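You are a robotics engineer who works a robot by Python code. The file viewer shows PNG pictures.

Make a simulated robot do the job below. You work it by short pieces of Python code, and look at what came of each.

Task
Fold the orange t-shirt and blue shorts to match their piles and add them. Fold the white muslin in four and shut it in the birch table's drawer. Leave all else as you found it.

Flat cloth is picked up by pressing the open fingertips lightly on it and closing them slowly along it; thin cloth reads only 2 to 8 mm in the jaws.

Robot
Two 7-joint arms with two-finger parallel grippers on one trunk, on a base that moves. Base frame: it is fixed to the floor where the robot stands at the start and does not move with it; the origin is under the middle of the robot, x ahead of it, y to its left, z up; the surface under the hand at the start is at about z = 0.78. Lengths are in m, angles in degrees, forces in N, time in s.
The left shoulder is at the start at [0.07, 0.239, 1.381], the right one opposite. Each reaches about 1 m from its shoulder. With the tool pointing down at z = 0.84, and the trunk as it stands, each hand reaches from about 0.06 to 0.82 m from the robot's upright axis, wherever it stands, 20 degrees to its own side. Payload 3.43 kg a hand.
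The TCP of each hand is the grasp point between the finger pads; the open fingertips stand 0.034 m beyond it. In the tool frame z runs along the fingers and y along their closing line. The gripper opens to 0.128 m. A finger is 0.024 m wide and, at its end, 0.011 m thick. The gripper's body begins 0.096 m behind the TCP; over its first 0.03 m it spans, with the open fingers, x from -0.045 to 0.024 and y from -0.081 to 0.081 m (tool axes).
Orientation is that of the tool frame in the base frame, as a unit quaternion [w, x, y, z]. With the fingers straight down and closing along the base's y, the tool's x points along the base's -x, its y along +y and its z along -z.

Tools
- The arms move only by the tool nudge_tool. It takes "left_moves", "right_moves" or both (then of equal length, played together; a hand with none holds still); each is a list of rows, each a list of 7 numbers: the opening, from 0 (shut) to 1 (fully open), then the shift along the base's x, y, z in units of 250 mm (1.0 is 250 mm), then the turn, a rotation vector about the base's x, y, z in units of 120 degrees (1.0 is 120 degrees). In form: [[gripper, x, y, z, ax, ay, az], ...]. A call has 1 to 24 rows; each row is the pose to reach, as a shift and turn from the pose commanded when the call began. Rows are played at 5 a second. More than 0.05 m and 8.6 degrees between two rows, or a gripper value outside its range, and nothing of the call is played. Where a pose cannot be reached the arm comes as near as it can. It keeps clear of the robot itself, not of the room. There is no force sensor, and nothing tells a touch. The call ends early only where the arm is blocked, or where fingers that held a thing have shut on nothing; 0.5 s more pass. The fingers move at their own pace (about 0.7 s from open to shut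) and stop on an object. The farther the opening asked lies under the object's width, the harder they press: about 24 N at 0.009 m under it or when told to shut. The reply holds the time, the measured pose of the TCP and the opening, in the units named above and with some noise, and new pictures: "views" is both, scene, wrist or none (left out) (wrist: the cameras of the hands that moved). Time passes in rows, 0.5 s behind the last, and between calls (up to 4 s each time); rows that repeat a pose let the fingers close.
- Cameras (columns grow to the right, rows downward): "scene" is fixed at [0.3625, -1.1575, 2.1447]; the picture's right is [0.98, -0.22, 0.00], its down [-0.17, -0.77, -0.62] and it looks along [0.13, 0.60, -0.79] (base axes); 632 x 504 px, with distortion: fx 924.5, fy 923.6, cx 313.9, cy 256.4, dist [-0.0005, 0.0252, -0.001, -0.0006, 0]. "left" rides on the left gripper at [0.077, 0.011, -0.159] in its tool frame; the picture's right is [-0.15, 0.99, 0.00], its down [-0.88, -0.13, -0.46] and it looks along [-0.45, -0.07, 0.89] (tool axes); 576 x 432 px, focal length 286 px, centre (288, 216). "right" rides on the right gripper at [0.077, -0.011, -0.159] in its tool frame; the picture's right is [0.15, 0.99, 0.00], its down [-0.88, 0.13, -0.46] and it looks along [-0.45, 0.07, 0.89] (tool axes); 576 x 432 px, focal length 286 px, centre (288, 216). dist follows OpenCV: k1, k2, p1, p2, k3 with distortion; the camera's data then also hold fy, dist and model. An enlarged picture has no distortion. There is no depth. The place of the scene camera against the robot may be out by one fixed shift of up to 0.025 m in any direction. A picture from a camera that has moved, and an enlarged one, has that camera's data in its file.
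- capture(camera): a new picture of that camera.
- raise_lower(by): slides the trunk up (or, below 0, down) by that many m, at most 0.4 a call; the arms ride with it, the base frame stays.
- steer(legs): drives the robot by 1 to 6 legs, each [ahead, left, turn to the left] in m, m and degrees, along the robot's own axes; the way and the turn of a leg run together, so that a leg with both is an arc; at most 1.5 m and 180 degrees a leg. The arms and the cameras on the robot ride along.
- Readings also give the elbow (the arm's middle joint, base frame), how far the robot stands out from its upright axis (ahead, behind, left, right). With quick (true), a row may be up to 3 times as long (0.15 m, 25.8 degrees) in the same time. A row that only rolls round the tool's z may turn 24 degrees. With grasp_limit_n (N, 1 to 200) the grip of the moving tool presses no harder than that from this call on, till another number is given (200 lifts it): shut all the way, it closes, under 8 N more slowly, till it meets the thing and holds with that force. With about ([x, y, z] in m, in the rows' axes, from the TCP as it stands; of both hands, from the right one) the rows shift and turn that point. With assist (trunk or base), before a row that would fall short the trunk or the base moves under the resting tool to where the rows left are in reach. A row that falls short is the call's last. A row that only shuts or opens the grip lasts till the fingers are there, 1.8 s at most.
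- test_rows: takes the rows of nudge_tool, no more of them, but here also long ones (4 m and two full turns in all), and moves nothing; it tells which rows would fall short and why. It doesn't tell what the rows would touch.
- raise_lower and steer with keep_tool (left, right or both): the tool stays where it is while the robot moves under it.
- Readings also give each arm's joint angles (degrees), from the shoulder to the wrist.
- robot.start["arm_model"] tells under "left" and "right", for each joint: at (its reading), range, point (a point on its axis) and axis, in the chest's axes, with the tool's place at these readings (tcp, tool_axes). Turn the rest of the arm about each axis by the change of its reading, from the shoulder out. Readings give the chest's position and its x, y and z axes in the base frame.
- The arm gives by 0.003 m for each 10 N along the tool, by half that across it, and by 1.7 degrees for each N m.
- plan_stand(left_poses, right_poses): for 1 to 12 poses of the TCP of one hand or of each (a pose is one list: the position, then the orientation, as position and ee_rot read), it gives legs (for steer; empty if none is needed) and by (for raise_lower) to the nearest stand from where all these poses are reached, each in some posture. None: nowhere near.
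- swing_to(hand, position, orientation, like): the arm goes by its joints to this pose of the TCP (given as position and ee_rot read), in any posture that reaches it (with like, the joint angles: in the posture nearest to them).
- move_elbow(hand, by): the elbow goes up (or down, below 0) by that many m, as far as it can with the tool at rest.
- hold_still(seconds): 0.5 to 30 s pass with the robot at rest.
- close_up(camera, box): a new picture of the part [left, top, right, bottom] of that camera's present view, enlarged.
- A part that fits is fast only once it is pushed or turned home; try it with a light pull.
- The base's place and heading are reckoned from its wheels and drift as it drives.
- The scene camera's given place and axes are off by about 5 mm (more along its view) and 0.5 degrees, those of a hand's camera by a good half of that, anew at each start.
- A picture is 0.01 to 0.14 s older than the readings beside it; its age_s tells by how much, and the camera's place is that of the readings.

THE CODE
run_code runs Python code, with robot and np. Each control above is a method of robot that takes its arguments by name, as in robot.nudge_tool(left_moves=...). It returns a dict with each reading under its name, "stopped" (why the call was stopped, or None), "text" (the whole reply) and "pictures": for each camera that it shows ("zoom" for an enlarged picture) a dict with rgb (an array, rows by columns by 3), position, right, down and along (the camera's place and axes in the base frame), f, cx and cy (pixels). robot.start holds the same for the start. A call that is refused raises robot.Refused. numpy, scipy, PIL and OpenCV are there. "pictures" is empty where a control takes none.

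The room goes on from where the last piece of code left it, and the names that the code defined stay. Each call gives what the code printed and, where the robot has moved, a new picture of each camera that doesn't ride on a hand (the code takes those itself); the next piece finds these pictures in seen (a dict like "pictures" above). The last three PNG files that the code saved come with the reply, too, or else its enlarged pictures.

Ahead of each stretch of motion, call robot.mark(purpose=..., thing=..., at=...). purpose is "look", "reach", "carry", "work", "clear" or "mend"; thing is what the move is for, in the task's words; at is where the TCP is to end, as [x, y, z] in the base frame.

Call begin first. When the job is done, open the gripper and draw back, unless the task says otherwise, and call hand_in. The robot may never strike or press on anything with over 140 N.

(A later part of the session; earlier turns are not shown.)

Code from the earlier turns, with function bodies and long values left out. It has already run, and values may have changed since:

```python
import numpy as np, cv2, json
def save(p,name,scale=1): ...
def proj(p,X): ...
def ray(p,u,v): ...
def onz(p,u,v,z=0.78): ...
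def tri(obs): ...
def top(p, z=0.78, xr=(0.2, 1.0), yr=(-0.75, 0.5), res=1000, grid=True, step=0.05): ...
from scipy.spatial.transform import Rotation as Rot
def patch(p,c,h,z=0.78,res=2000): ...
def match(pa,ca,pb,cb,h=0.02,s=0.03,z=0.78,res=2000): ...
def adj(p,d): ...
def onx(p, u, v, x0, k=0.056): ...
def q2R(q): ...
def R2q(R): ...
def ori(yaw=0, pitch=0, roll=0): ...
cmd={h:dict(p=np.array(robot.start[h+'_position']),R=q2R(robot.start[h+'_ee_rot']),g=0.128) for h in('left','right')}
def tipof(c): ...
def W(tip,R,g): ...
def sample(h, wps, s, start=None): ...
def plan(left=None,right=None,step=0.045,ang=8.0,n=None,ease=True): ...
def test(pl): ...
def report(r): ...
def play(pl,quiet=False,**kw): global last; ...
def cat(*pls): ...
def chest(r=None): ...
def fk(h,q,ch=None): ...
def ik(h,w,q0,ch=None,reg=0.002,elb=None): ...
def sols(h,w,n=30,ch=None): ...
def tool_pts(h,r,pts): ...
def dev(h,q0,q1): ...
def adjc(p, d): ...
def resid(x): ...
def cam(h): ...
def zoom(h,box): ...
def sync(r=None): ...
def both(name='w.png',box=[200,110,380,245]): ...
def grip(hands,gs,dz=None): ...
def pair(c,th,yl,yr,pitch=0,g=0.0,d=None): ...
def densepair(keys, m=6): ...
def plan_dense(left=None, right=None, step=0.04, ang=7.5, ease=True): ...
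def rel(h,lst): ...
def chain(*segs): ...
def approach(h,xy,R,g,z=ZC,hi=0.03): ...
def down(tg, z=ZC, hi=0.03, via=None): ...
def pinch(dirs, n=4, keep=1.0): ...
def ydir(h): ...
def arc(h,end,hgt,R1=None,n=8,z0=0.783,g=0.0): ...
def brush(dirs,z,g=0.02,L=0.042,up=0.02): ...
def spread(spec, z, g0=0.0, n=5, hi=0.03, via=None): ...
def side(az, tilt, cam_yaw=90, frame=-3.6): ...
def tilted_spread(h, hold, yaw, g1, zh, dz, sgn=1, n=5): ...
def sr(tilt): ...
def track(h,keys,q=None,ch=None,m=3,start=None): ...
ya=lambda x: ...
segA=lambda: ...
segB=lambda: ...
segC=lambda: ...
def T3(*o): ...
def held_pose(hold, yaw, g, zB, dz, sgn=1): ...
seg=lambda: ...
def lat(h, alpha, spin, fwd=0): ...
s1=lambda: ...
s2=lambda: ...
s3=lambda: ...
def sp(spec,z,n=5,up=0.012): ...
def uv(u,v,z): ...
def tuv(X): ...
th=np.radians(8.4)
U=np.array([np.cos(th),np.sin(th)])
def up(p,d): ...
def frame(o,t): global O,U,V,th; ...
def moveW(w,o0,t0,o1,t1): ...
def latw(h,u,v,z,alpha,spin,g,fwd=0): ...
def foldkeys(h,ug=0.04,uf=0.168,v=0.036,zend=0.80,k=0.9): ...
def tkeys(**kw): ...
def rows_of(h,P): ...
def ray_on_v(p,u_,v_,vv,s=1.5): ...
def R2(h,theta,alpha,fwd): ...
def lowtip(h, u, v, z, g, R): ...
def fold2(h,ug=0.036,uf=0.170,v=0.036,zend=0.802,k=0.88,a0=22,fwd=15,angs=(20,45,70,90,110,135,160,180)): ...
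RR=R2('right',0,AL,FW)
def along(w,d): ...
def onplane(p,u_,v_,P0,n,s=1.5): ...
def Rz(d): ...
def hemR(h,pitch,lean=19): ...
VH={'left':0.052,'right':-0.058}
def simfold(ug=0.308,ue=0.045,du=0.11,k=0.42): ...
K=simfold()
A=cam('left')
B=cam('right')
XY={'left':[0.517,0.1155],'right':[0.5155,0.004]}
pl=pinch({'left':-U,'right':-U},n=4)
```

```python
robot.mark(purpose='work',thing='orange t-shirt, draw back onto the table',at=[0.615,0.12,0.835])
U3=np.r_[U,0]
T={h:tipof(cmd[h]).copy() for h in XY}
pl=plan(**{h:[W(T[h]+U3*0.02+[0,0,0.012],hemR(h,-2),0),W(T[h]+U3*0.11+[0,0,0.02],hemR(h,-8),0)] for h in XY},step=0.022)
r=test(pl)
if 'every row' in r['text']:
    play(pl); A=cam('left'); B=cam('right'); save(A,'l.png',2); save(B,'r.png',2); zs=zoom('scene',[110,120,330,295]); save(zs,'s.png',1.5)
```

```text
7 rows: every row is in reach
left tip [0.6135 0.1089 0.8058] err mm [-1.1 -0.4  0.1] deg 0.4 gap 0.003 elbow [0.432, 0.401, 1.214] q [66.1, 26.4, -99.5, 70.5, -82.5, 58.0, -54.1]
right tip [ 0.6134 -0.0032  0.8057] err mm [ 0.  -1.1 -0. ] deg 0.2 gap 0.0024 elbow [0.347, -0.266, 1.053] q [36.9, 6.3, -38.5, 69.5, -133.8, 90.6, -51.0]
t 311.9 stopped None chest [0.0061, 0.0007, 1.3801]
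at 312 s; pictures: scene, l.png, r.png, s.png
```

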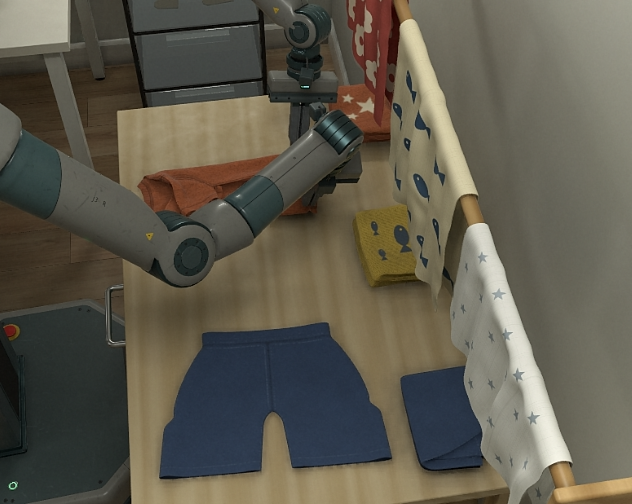

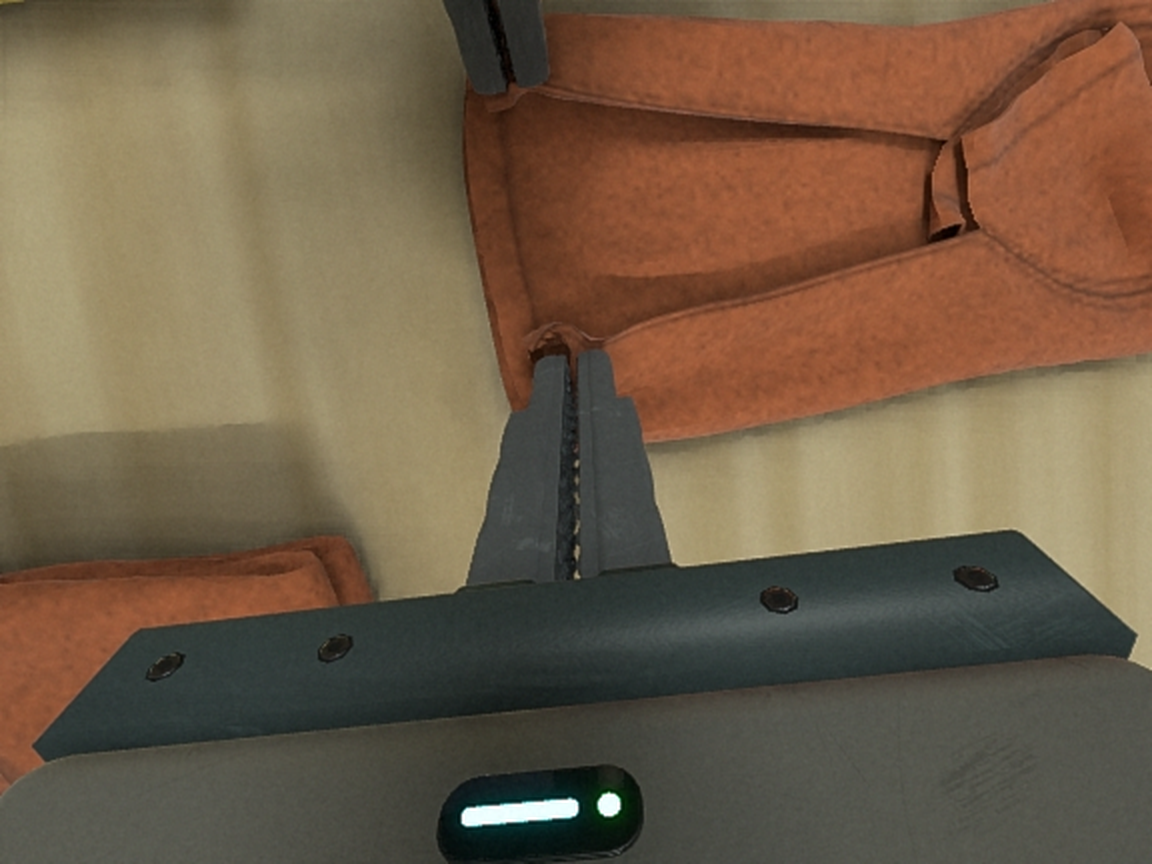

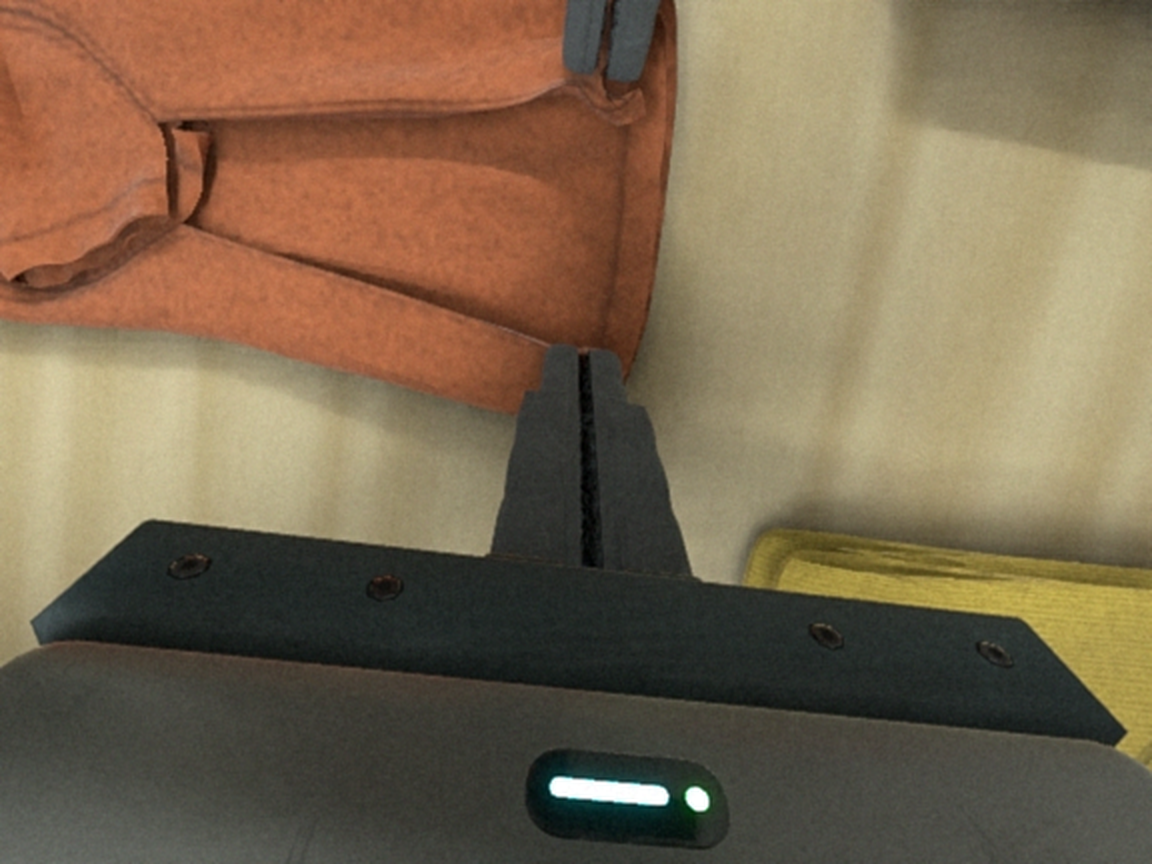

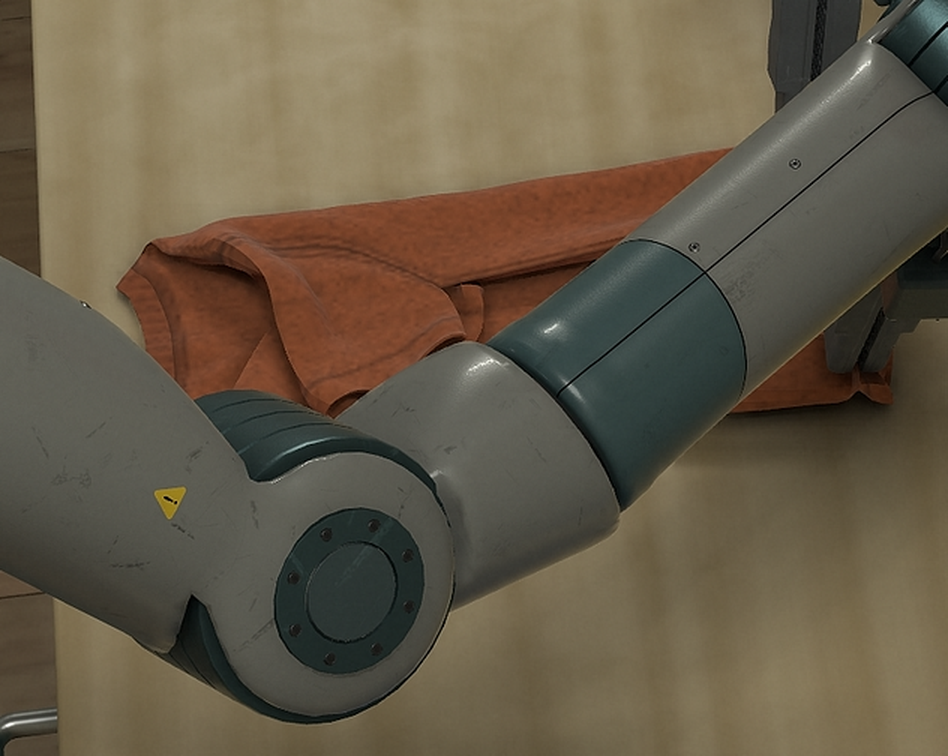

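```python
print([onz(zs,117/1.5,288/1.5,z).round(4) for z in (0.782,0.79)], tuv(tipof(cmd['left'])), tuv(tipof(cmd['right'])))
cp=onz(zs,117/1.5,288/1.5,0.785); uc=tuv(cp)[0]; print('collar u',uc, 'v',tuv(cp)[1])
u0=tuv(tipof(cmd['left']))[0]; ue=uc+0.042
VV={h:tuv(tipof(cmd[h]))[1] for h in XY}
def hemarc(h,a):
    t=np.radians(a); return W(uv((u0+ue)/2+(u0-ue)/2*np.cos(t),VV[h],0.806-0.004*a/180+0.10*np.sin(t)),hemR(h,-8+33*a/180),0)
robot.mark(purpose='work',thing='orange t-shirt, fold hem to collar',at=uv(ue,0.06,0.83))
pl={h:[hemarc(h,a) for a in (6,16,28,42,56,70,84,98,112,124,132)] for h in XY}
tkeys(**{h:pl[h]+[hemarc(h,a) for a in (150,165,180)] for h in XY})
play(pl); A=cam('left'); B=cam('right'); save(A,'l.png',2); save(B,'r.png',2); zs=zoom('scene',[110,100,330,275]); save(zs,'s.png',1.5)
```

```text
[array([0.2969, 0.1231, 0.782 ]), array([0.2973, 0.1156, 0.79  ])] [0.4184 0.0517 0.8057] [ 0.4239 -0.0597  0.8057]
collar u 0.1006 v 0.0427
right hand would fall short: row 12, 13, 14 (row 12: joint 5 at its end (1 is at the shoulder); short by 0.006 m and 1.0 degrees; another posture of the arm reaches the last pose; with assist the robot looks for a place from which the rows are in reach)
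left tip [0.3839 0.1236 0.8777] err mm [-0.8 -0.1  0.3] deg 0.7 gap 0.003 elbow [0.322, 0.543, 1.21] q [57.7, 49.1, -106.8, 136.0, -152.7, 61.0, 4.7]
right tip [0.3784 0.0119 0.8773] err mm [ 0.4 -0.7 -0.1] deg 0.3 gap 0.0024 elbow [0.212, -0.373, 0.998] q [18.2, 22.1, -63.2, 131.5, -162.2, 94.7, -15.7]
t 315.1 stopped None chest [0.0036, 0.001, 1.3802]
at 315 s; pictures: scene, l.png, r.png, s.png
```

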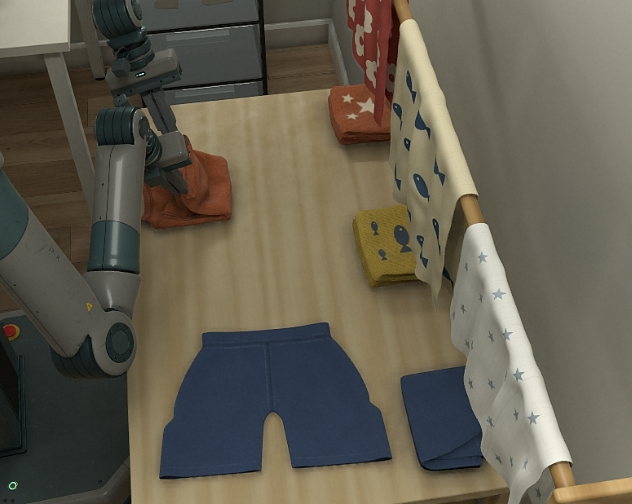

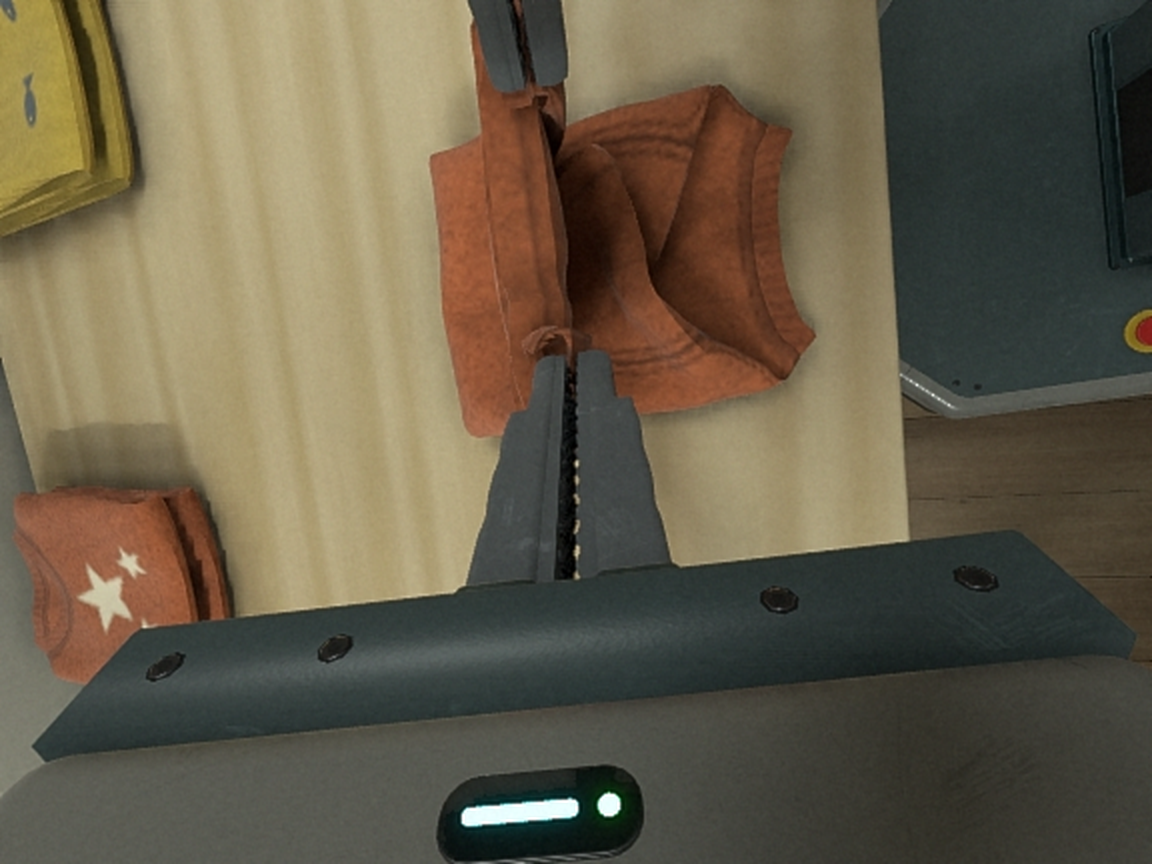

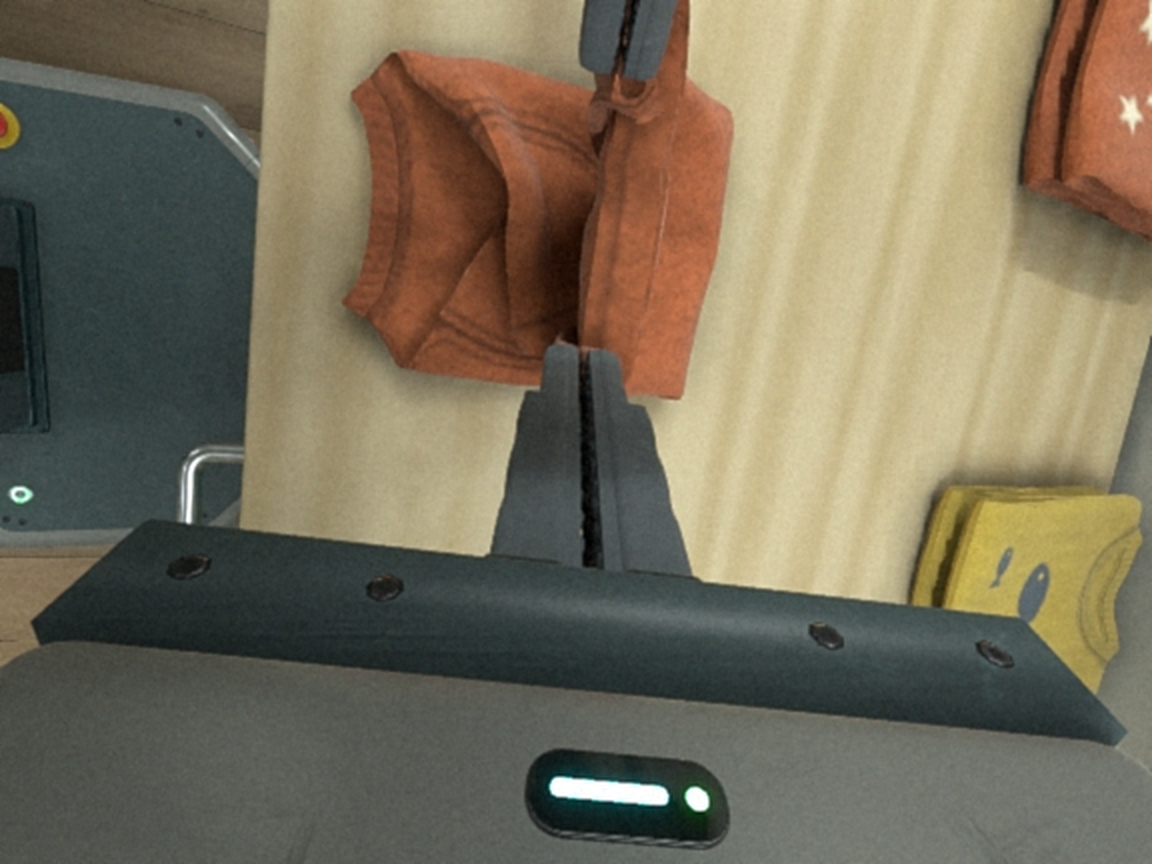

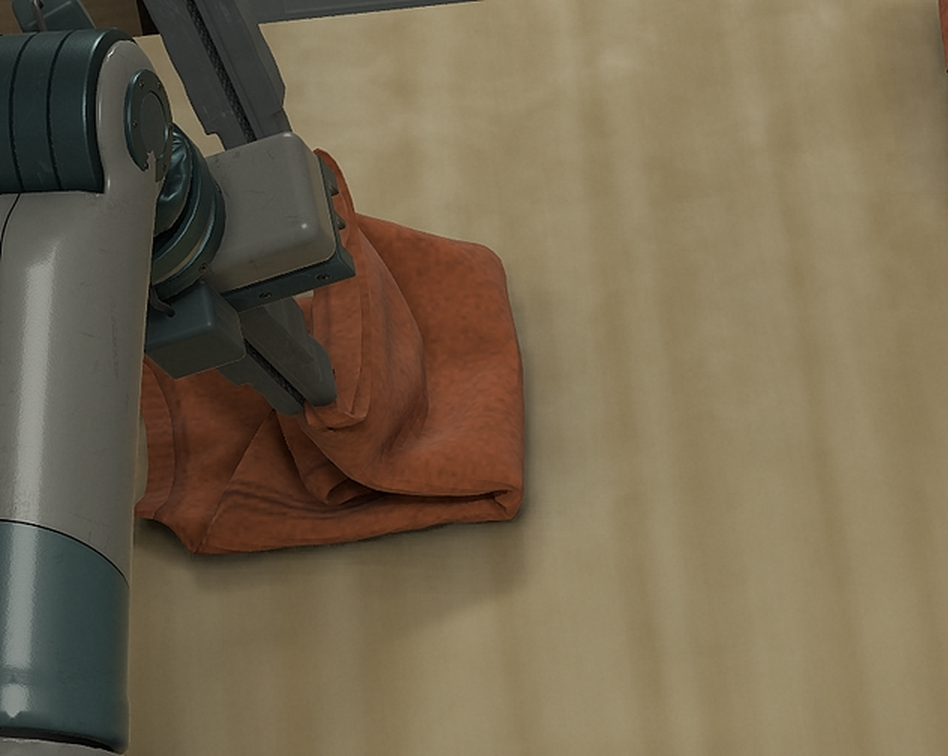

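```python
for nm,a,b in(('Lcollar',(816,336),(351,95)),('Rcollar',(792,130),(343,301)),('Rsh',(718,85),(405,367)),('Lsh',(785,380),(400,52)),('spineR',(431,157),(682,398)),('spineL',(468,432),(730,115))):
    print(nm,tuv(T3((A,*a,2),(B,*b,2))))
print(tuv(tipof(cmd['left'])),ue)
```

```text
[0.2963 0.1241 0.7821] [0.0008 0.0008]
Lcollar [0.0996 0.0465 0.7821]
[0.2945 0.0347 0.7925] [0.0009 0.0009]
Rcollar [ 0.1034 -0.0429  0.7925]
[0.3217 0.0069 0.7925] [0.0011 0.0011]
Rsh [ 0.1322 -0.0689  0.7925]
[0.3145 0.1407 0.7953] [0.0024 0.0024]
Lsh [0.1167 0.0641 0.7953]
[ 4.612e-01 -3.000e-04  8.068e-01] [0.0015 0.0015]
spineR [ 0.272  -0.0673  0.8068]
[0.4695 0.1384 0.8127] [0.0001 0.0001]
spineL [0.2715 0.0716 0.8127]
[0.1882 0.0517 0.8774] 0.1426
at 315 s; pictures: none, as the robot has not moved
```

```python
pl={h:[W(uv(u,VV[h],z),hemR(h,p),0) for u,z,p in((0.180,0.870,16),(0.166,0.853,15),(0.155,0.834,14),(0.148,0.817,13),(0.144,0.805,13),(0.143,0.801,13))] for h in XY}
r=test(pl)
if 'every row' in r['text']:
    play(pl); A=cam('left'); B=cam('right'); save(A,'l.png',2); save(B,'r.png',2); zs=zoom('scene',[110,120,270,248]); save(zs,'s.png',1.5)
```

```text
6 rows: every row is in reach
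left tip [0.3384 0.1266 0.8013] err mm [-1.3  0.1  0.3] deg 0.5 gap 0.003 elbow [0.295, 0.536, 1.167] q [48.4, 47.8, -109.4, 129.4, -161.0, 56.0, 5.9]
right tip [0.3324 0.0151 0.8015] err mm [-0.6 -0.3  0.5] deg 0.2 gap 0.0024 elbow [0.263, -0.407, 1.036] q [29.0, 27.4, -87.9, 124.8, -164.4, 79.5, 4.1]
t 316.9 stopped None chest [0.0035, 0.0008, 1.3812]
at 319 s; pictures: scene, l.png, r.png, s.png
```

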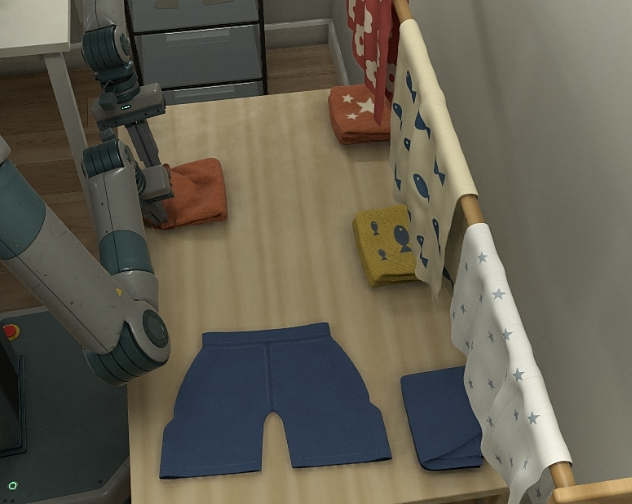

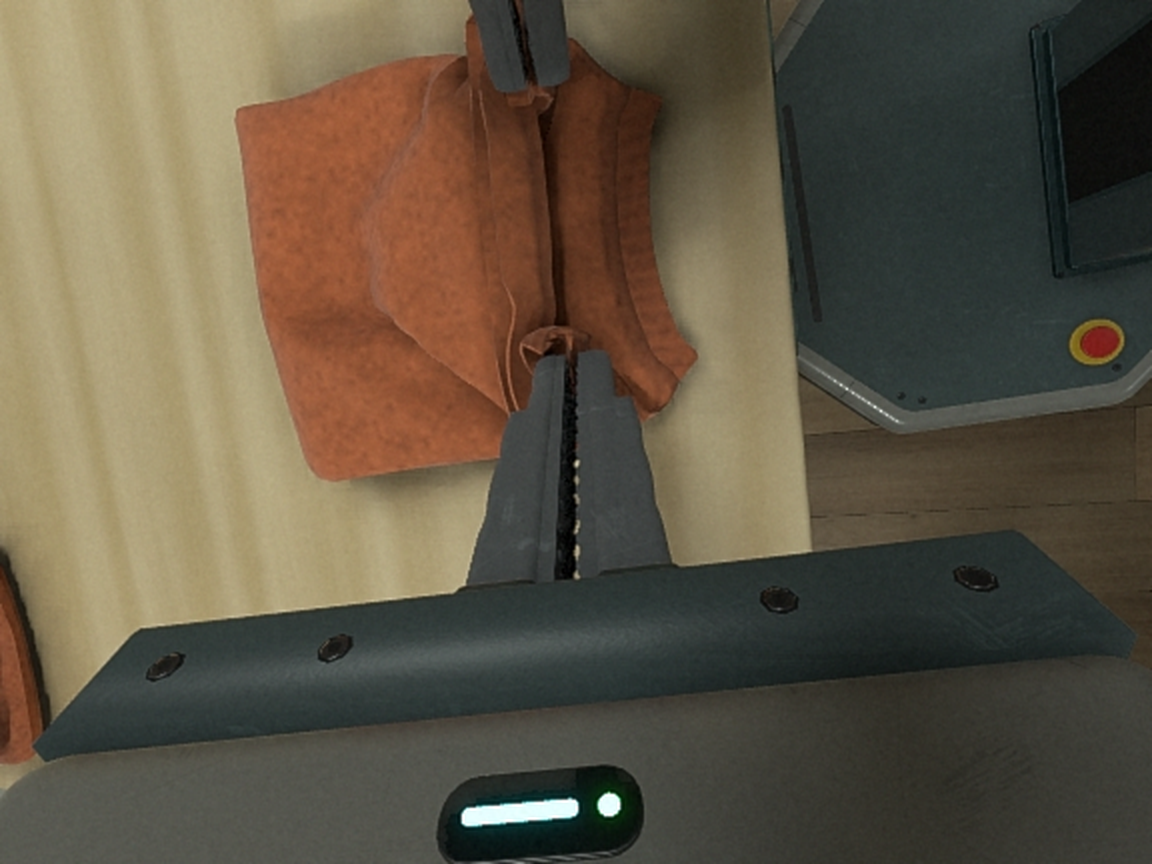

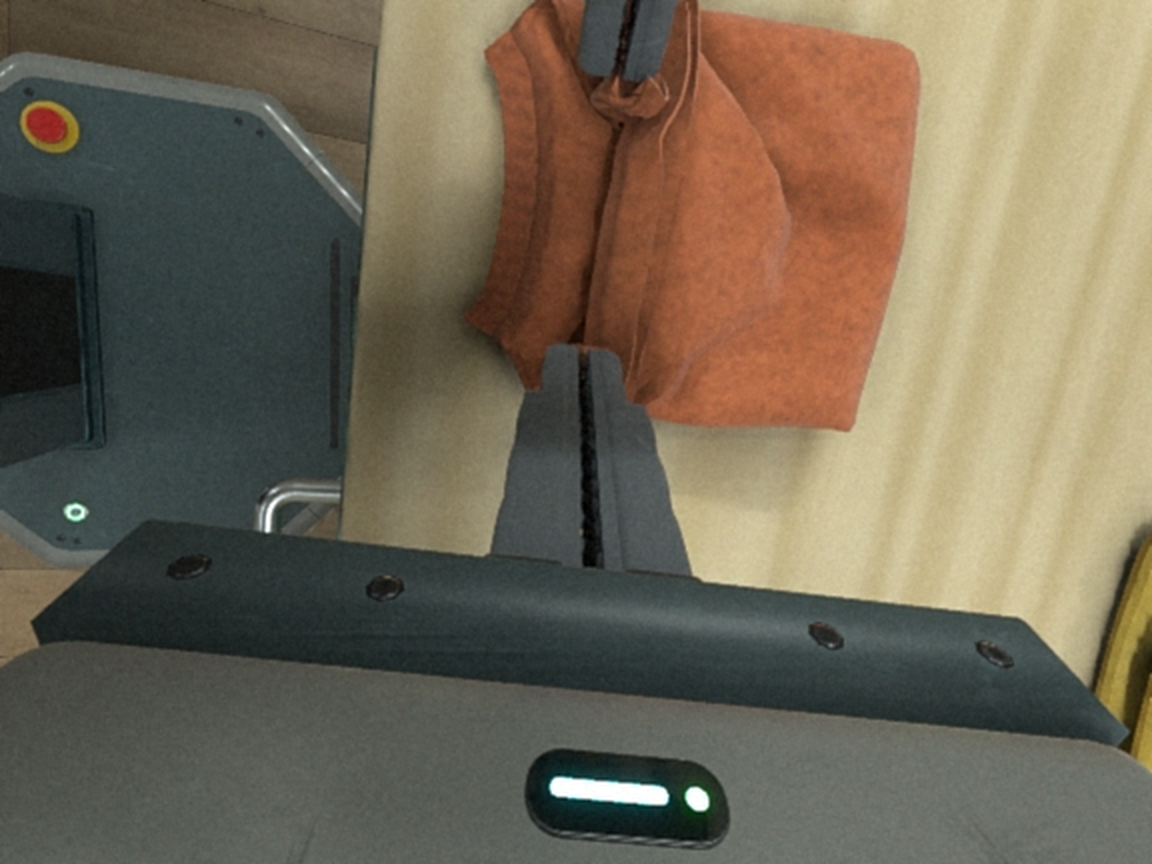

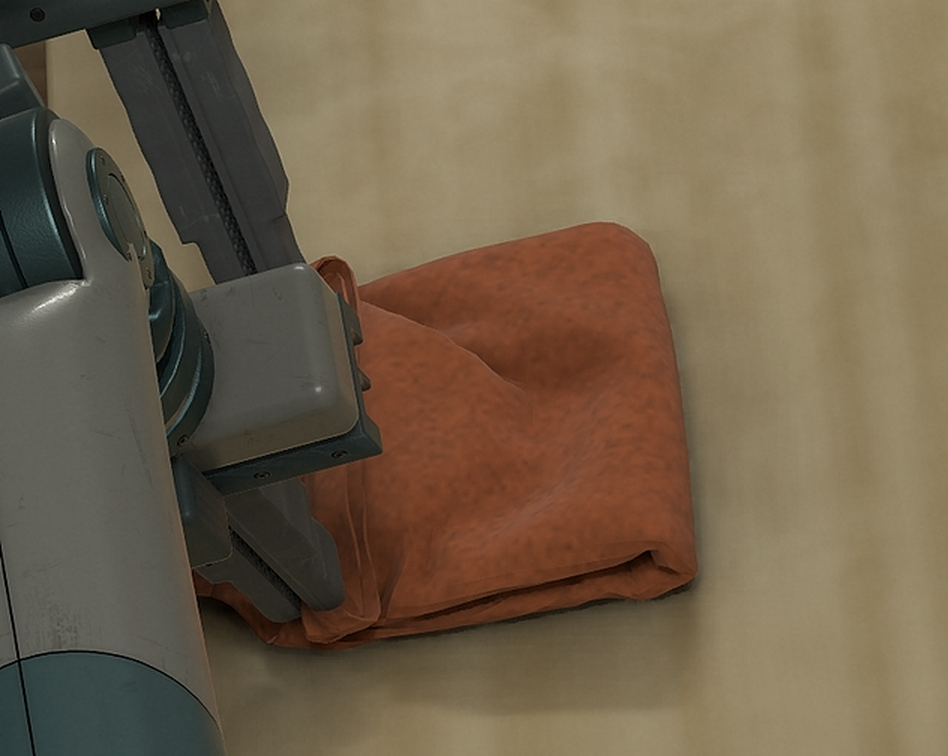

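```python
robot.mark(purpose='clear',thing='orange t-shirt, hem corners',at=uv(0.2,0.07,0.90))
T={h:tipof(cmd[h]).copy() for h in XY}
pl=chain(lambda:{h:[W(T[h]-U3*d+[0,0,z],hemR(h,13),g) for d,z,g in((0.005,0.001,0.014),(0.012,0.003,0.028),(0.02,0.008,0.042))] for h in XY},
  lambda:plan(**{h:[W(T[h]-U3*0.022+[0,0,0.04],hemR(h,10),0.042),W(uv(0.19,VV[h]*1.15,0.865),hemR(h,0),0.03)] for h in XY}))
r=test(pl)
if 'every row' in r['text']:
    play(pl); A=cam('left'); B=cam('right'); save(A,'l.png',2); save(B,'r.png',2); zs=zoom('scene',[110,120,270,248]); save(zs,'s.png',1.5)
```

```text
7 rows: every row is in reach
left tip [0.3864 0.1311 0.8652] err mm [-0.7 -0.2  0.2] deg 0.6 gap 0.0316 elbow [0.354, 0.532, 1.245] q [66.3, 47.0, -109.6, 126.2, -123.9, 52.9, -6.9]
right tip [0.379  0.0032 0.8657] err mm [-0.2 -0.4  0.7] deg 0.2 gap 0.03 elbow [0.425, -0.408, 1.208] q [65.6, 27.2, -109.7, 123.9, -132.7, 60.5, 20.1]
t 321.4 stopped None chest [0.0047, 0.0008, 1.3807]
at 321 s; pictures: scene, l.png, r.png, s.png
```

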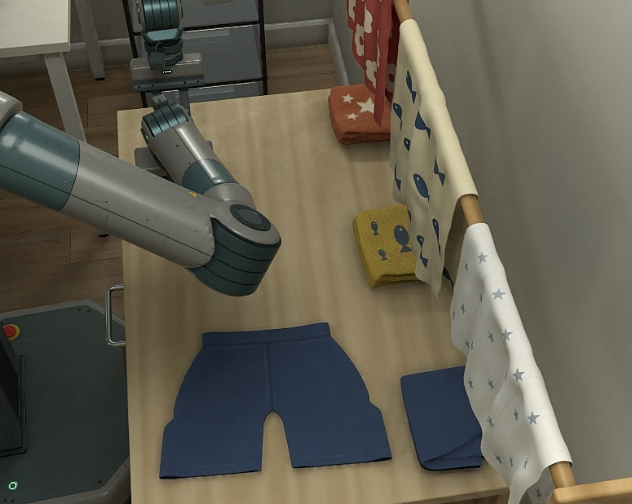

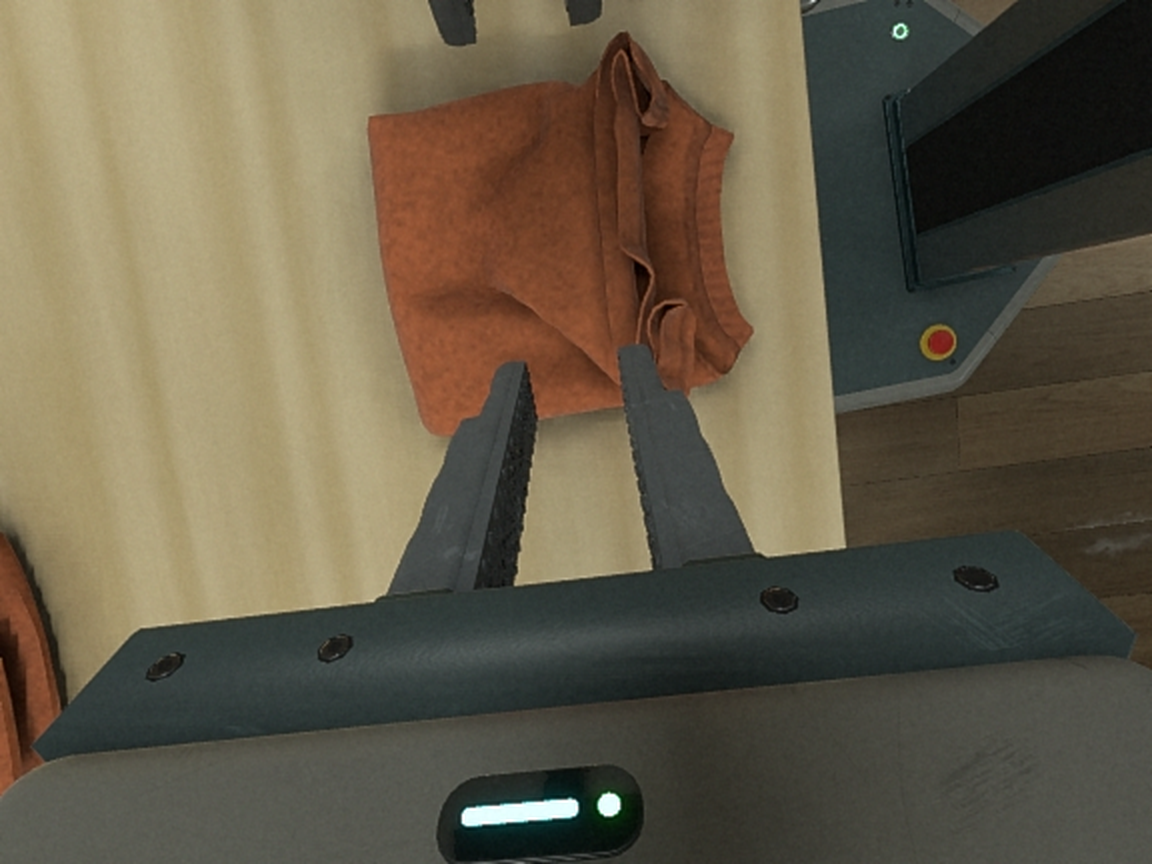

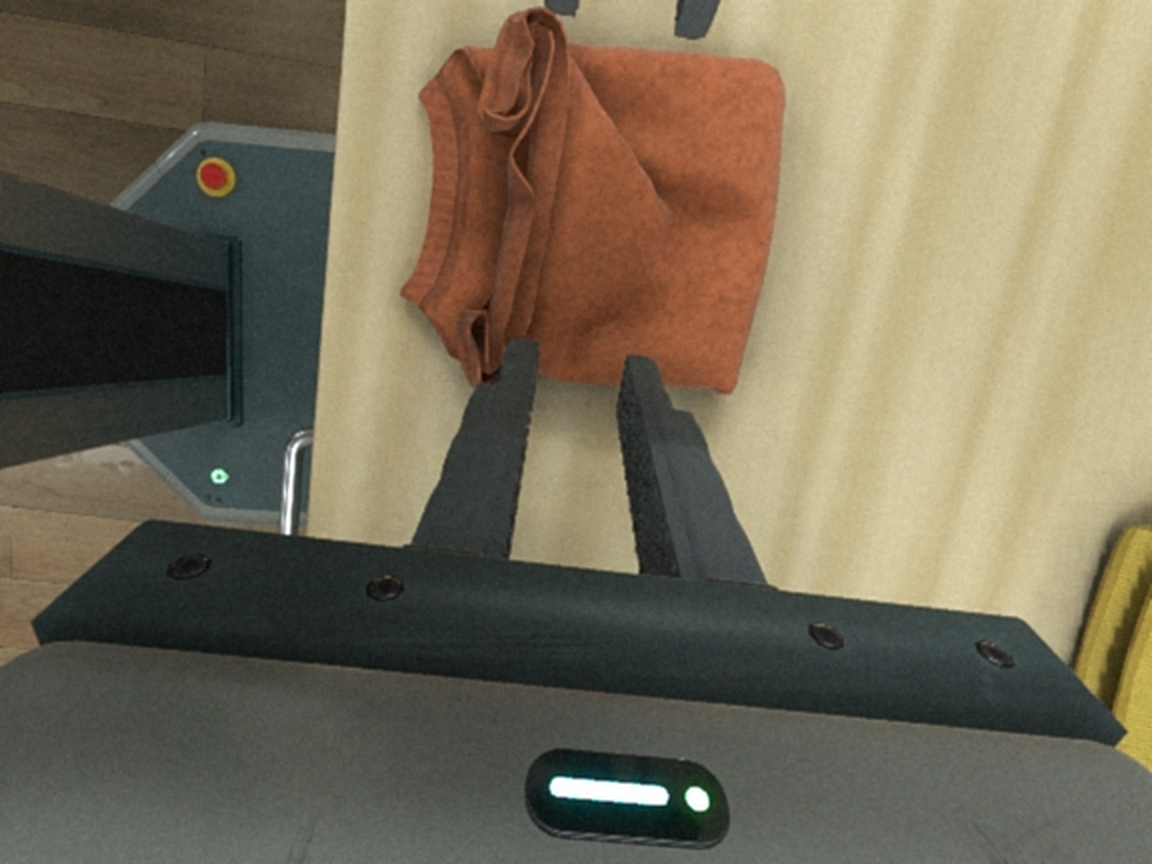

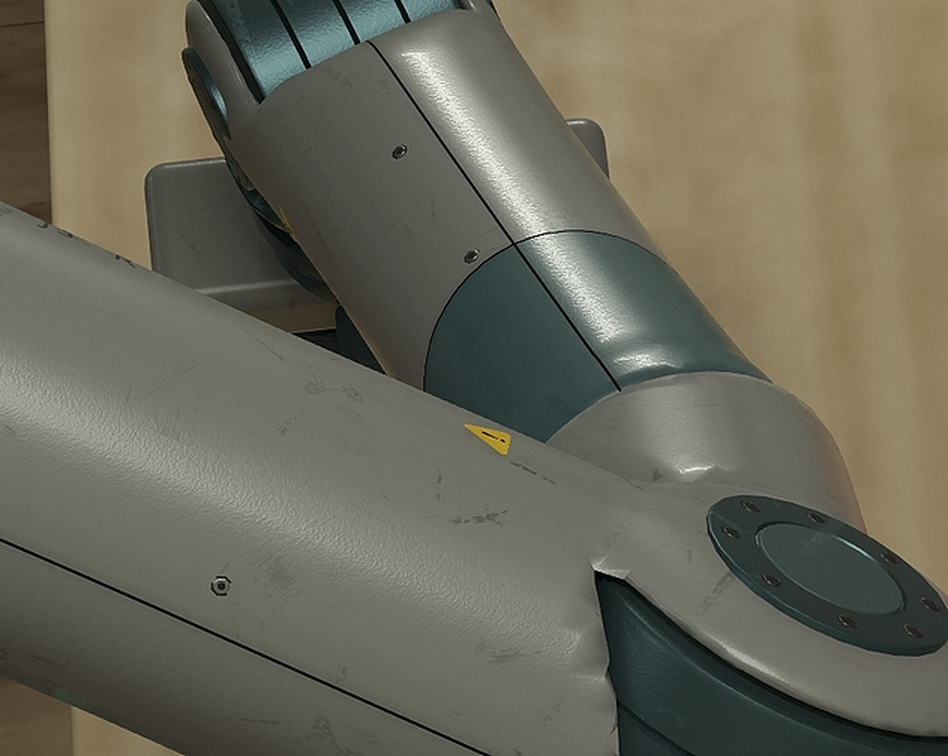

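```python
robot.mark(purpose='work',thing='orange t-shirt, smooth the hem down',at=uv(0.16,0.057,0.83))
VS={'left':0.046,'right':-0.046}
pl=plan(**{h:[W(uv(0.205,VS[h],0.83),hemR(h,-2,22),0.008),W(uv(0.208,VS[h],0.806),hemR(h,-2,22),0.0)] for h in XY},n=4)
for h in XY: pl[h]+=[W(uv(0.208,VS[h],z),hemR(h,-2,22),0.0) for z in (0.799,0.795)]
r=test(pl)
if 'every row' in r['text']: play(pl)
```

```text
6 rows: every row is in reach
left tip [0.4033 0.1163 0.7957] err mm [-1.  -0.6  0.7] deg 0.5 gap 0.0 elbow [0.358, 0.508, 1.208] q [60.9, 42.7, -110.3, 113.2, -120.6, 44.0, -15.0]
right tip [0.3987 0.024  0.7956] err mm [ 0.2 -0.9  0.6] deg 0.3 gap 0.0 elbow [0.415, -0.39, 1.175] q [60.8, 24.6, -111.3, 110.4, -131.6, 49.6, 12.9]
t 323.0 stopped None chest [0.0048, 0.0007, 1.3811]
at 323 s; pictures: scene
```

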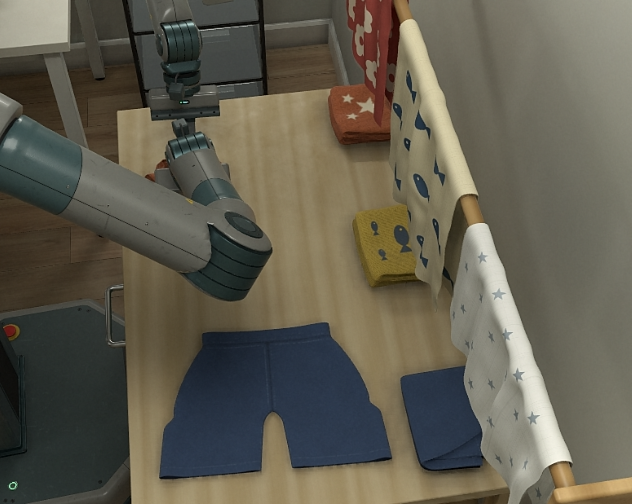

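```python
def held(P,R,g,d):
    y=R.apply([0,1,0]); y=y if y@d>0 else -y
    return W(np.array(P)+y*g/2,R,g)
pl={h:[held(uv(0.208,VS[h],0.7928),hemR(h,-3,22),g,-U3) for g in (0.0,0.014,0.03,0.046,0.062,0.078,0.094,0.104,0.104)]+[held(uv(0.208,VS[h],z),hemR(h,-3,22),0.106,-U3) for z in (0.803,0.83)]+[W(uv(0.18,VS[h]*1.3,0.865),hemR(h,0,22),0.07)] for h in XY}
r=test(pl)
if 'every row' in r['text']:
    play(pl); A=cam('left'); B=cam('right'); save(A,'l.png',2); save(B,'r.png',2)
```

```text
12 rows: every row is in reach
left tip [0.3761 0.1325 0.8652] err mm [-0.9  0.2  0.2] deg 0.6 gap 0.0702 elbow [0.338, 0.545, 1.242] q [64.4, 49.4, -108.9, 126.9, -124.2, 49.9, -9.0]
right tip [0.3696 0.0127 0.8653] err mm [-0.2 -0.3  0.3] deg 0.2 gap 0.0697 elbow [0.418, -0.412, 1.198] q [63.7, 27.8, -109.4, 124.7, -135.6, 58.8, 20.9]
t 326.8 stopped None chest [0.0049, 0.001, 1.3815]
at 327 s; pictures: scene, l.png, r.png
```

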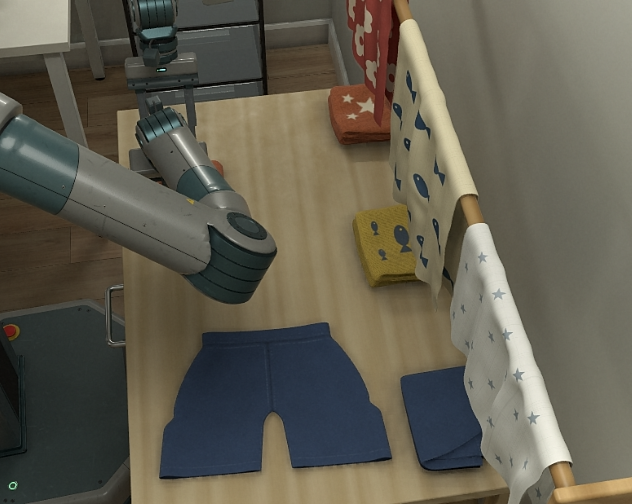

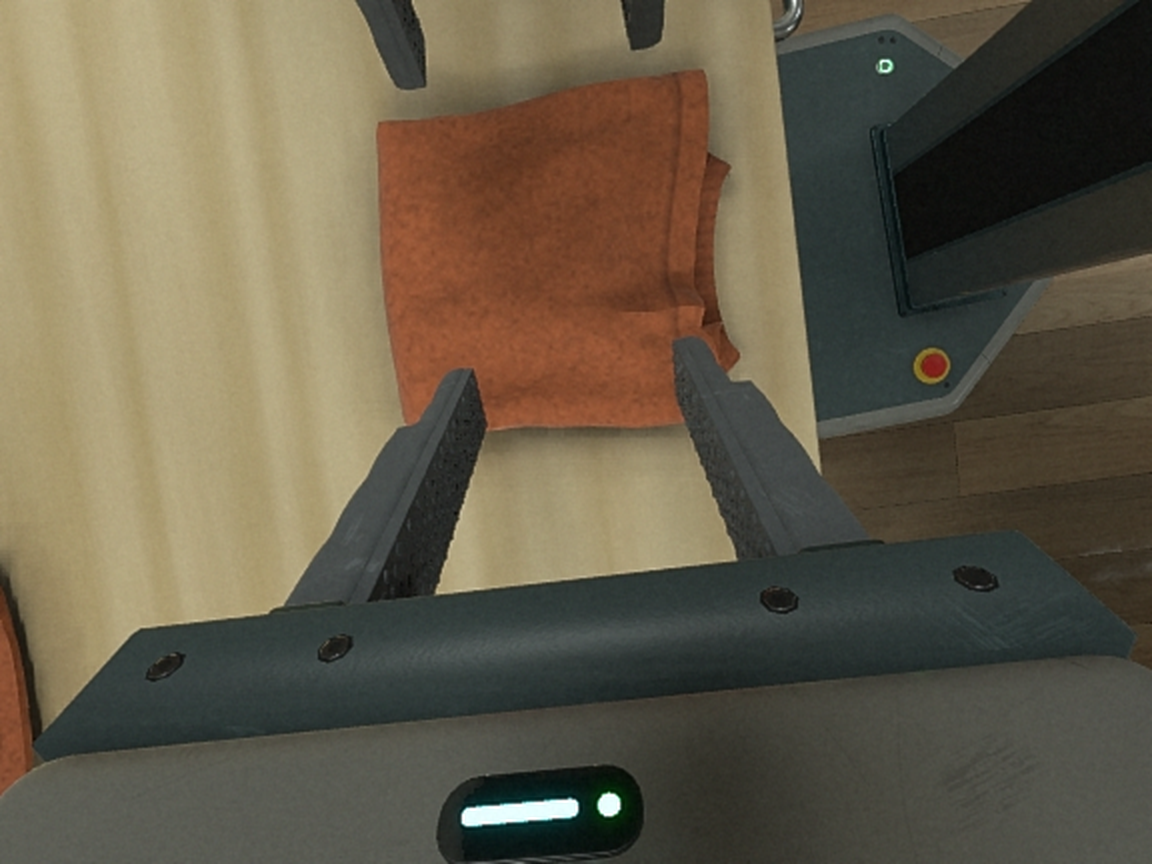

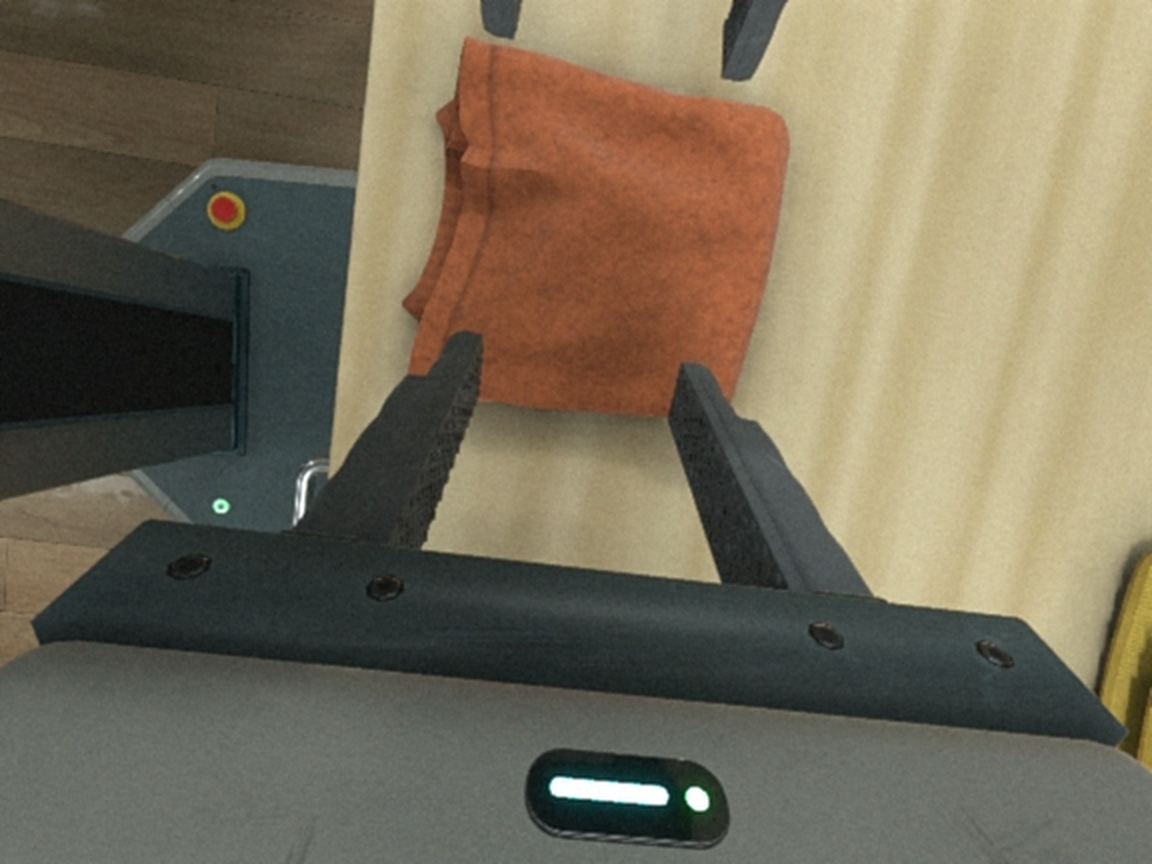

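```python
for nm,a,b in(('Lcollar',(740,355),(436,116)),('Rcollar',(732,167),(402,301)),('spineL',(405,420),(788,122))):
    print(nm,tuv(T3((A,*a,2),(B,*b,2))))
save(np.hstack([top(p,0.792,xr=(0.26,0.52),yr=(-0.04,0.2),res=2600,step=0.02) for p in (A,B)]),'t.png')
zs=zoom('scene',[310,0,470,180]); save(zs,'s.png',1.5)
```

```text
[0.2972 0.1329 0.7825] [0.0005 0.0005]
Lcollar [0.0999 0.0553 0.7825]
[0.2859 0.0439 0.7859] [0.0007 0.0007]
Rcollar [ 0.0942 -0.0342  0.7859]
[0.4575 0.131  0.8164] [0.0007 0.0007]
spineL [0.2601 0.0634 0.8164]
at 327 s; pictures: t.png, s.png
```

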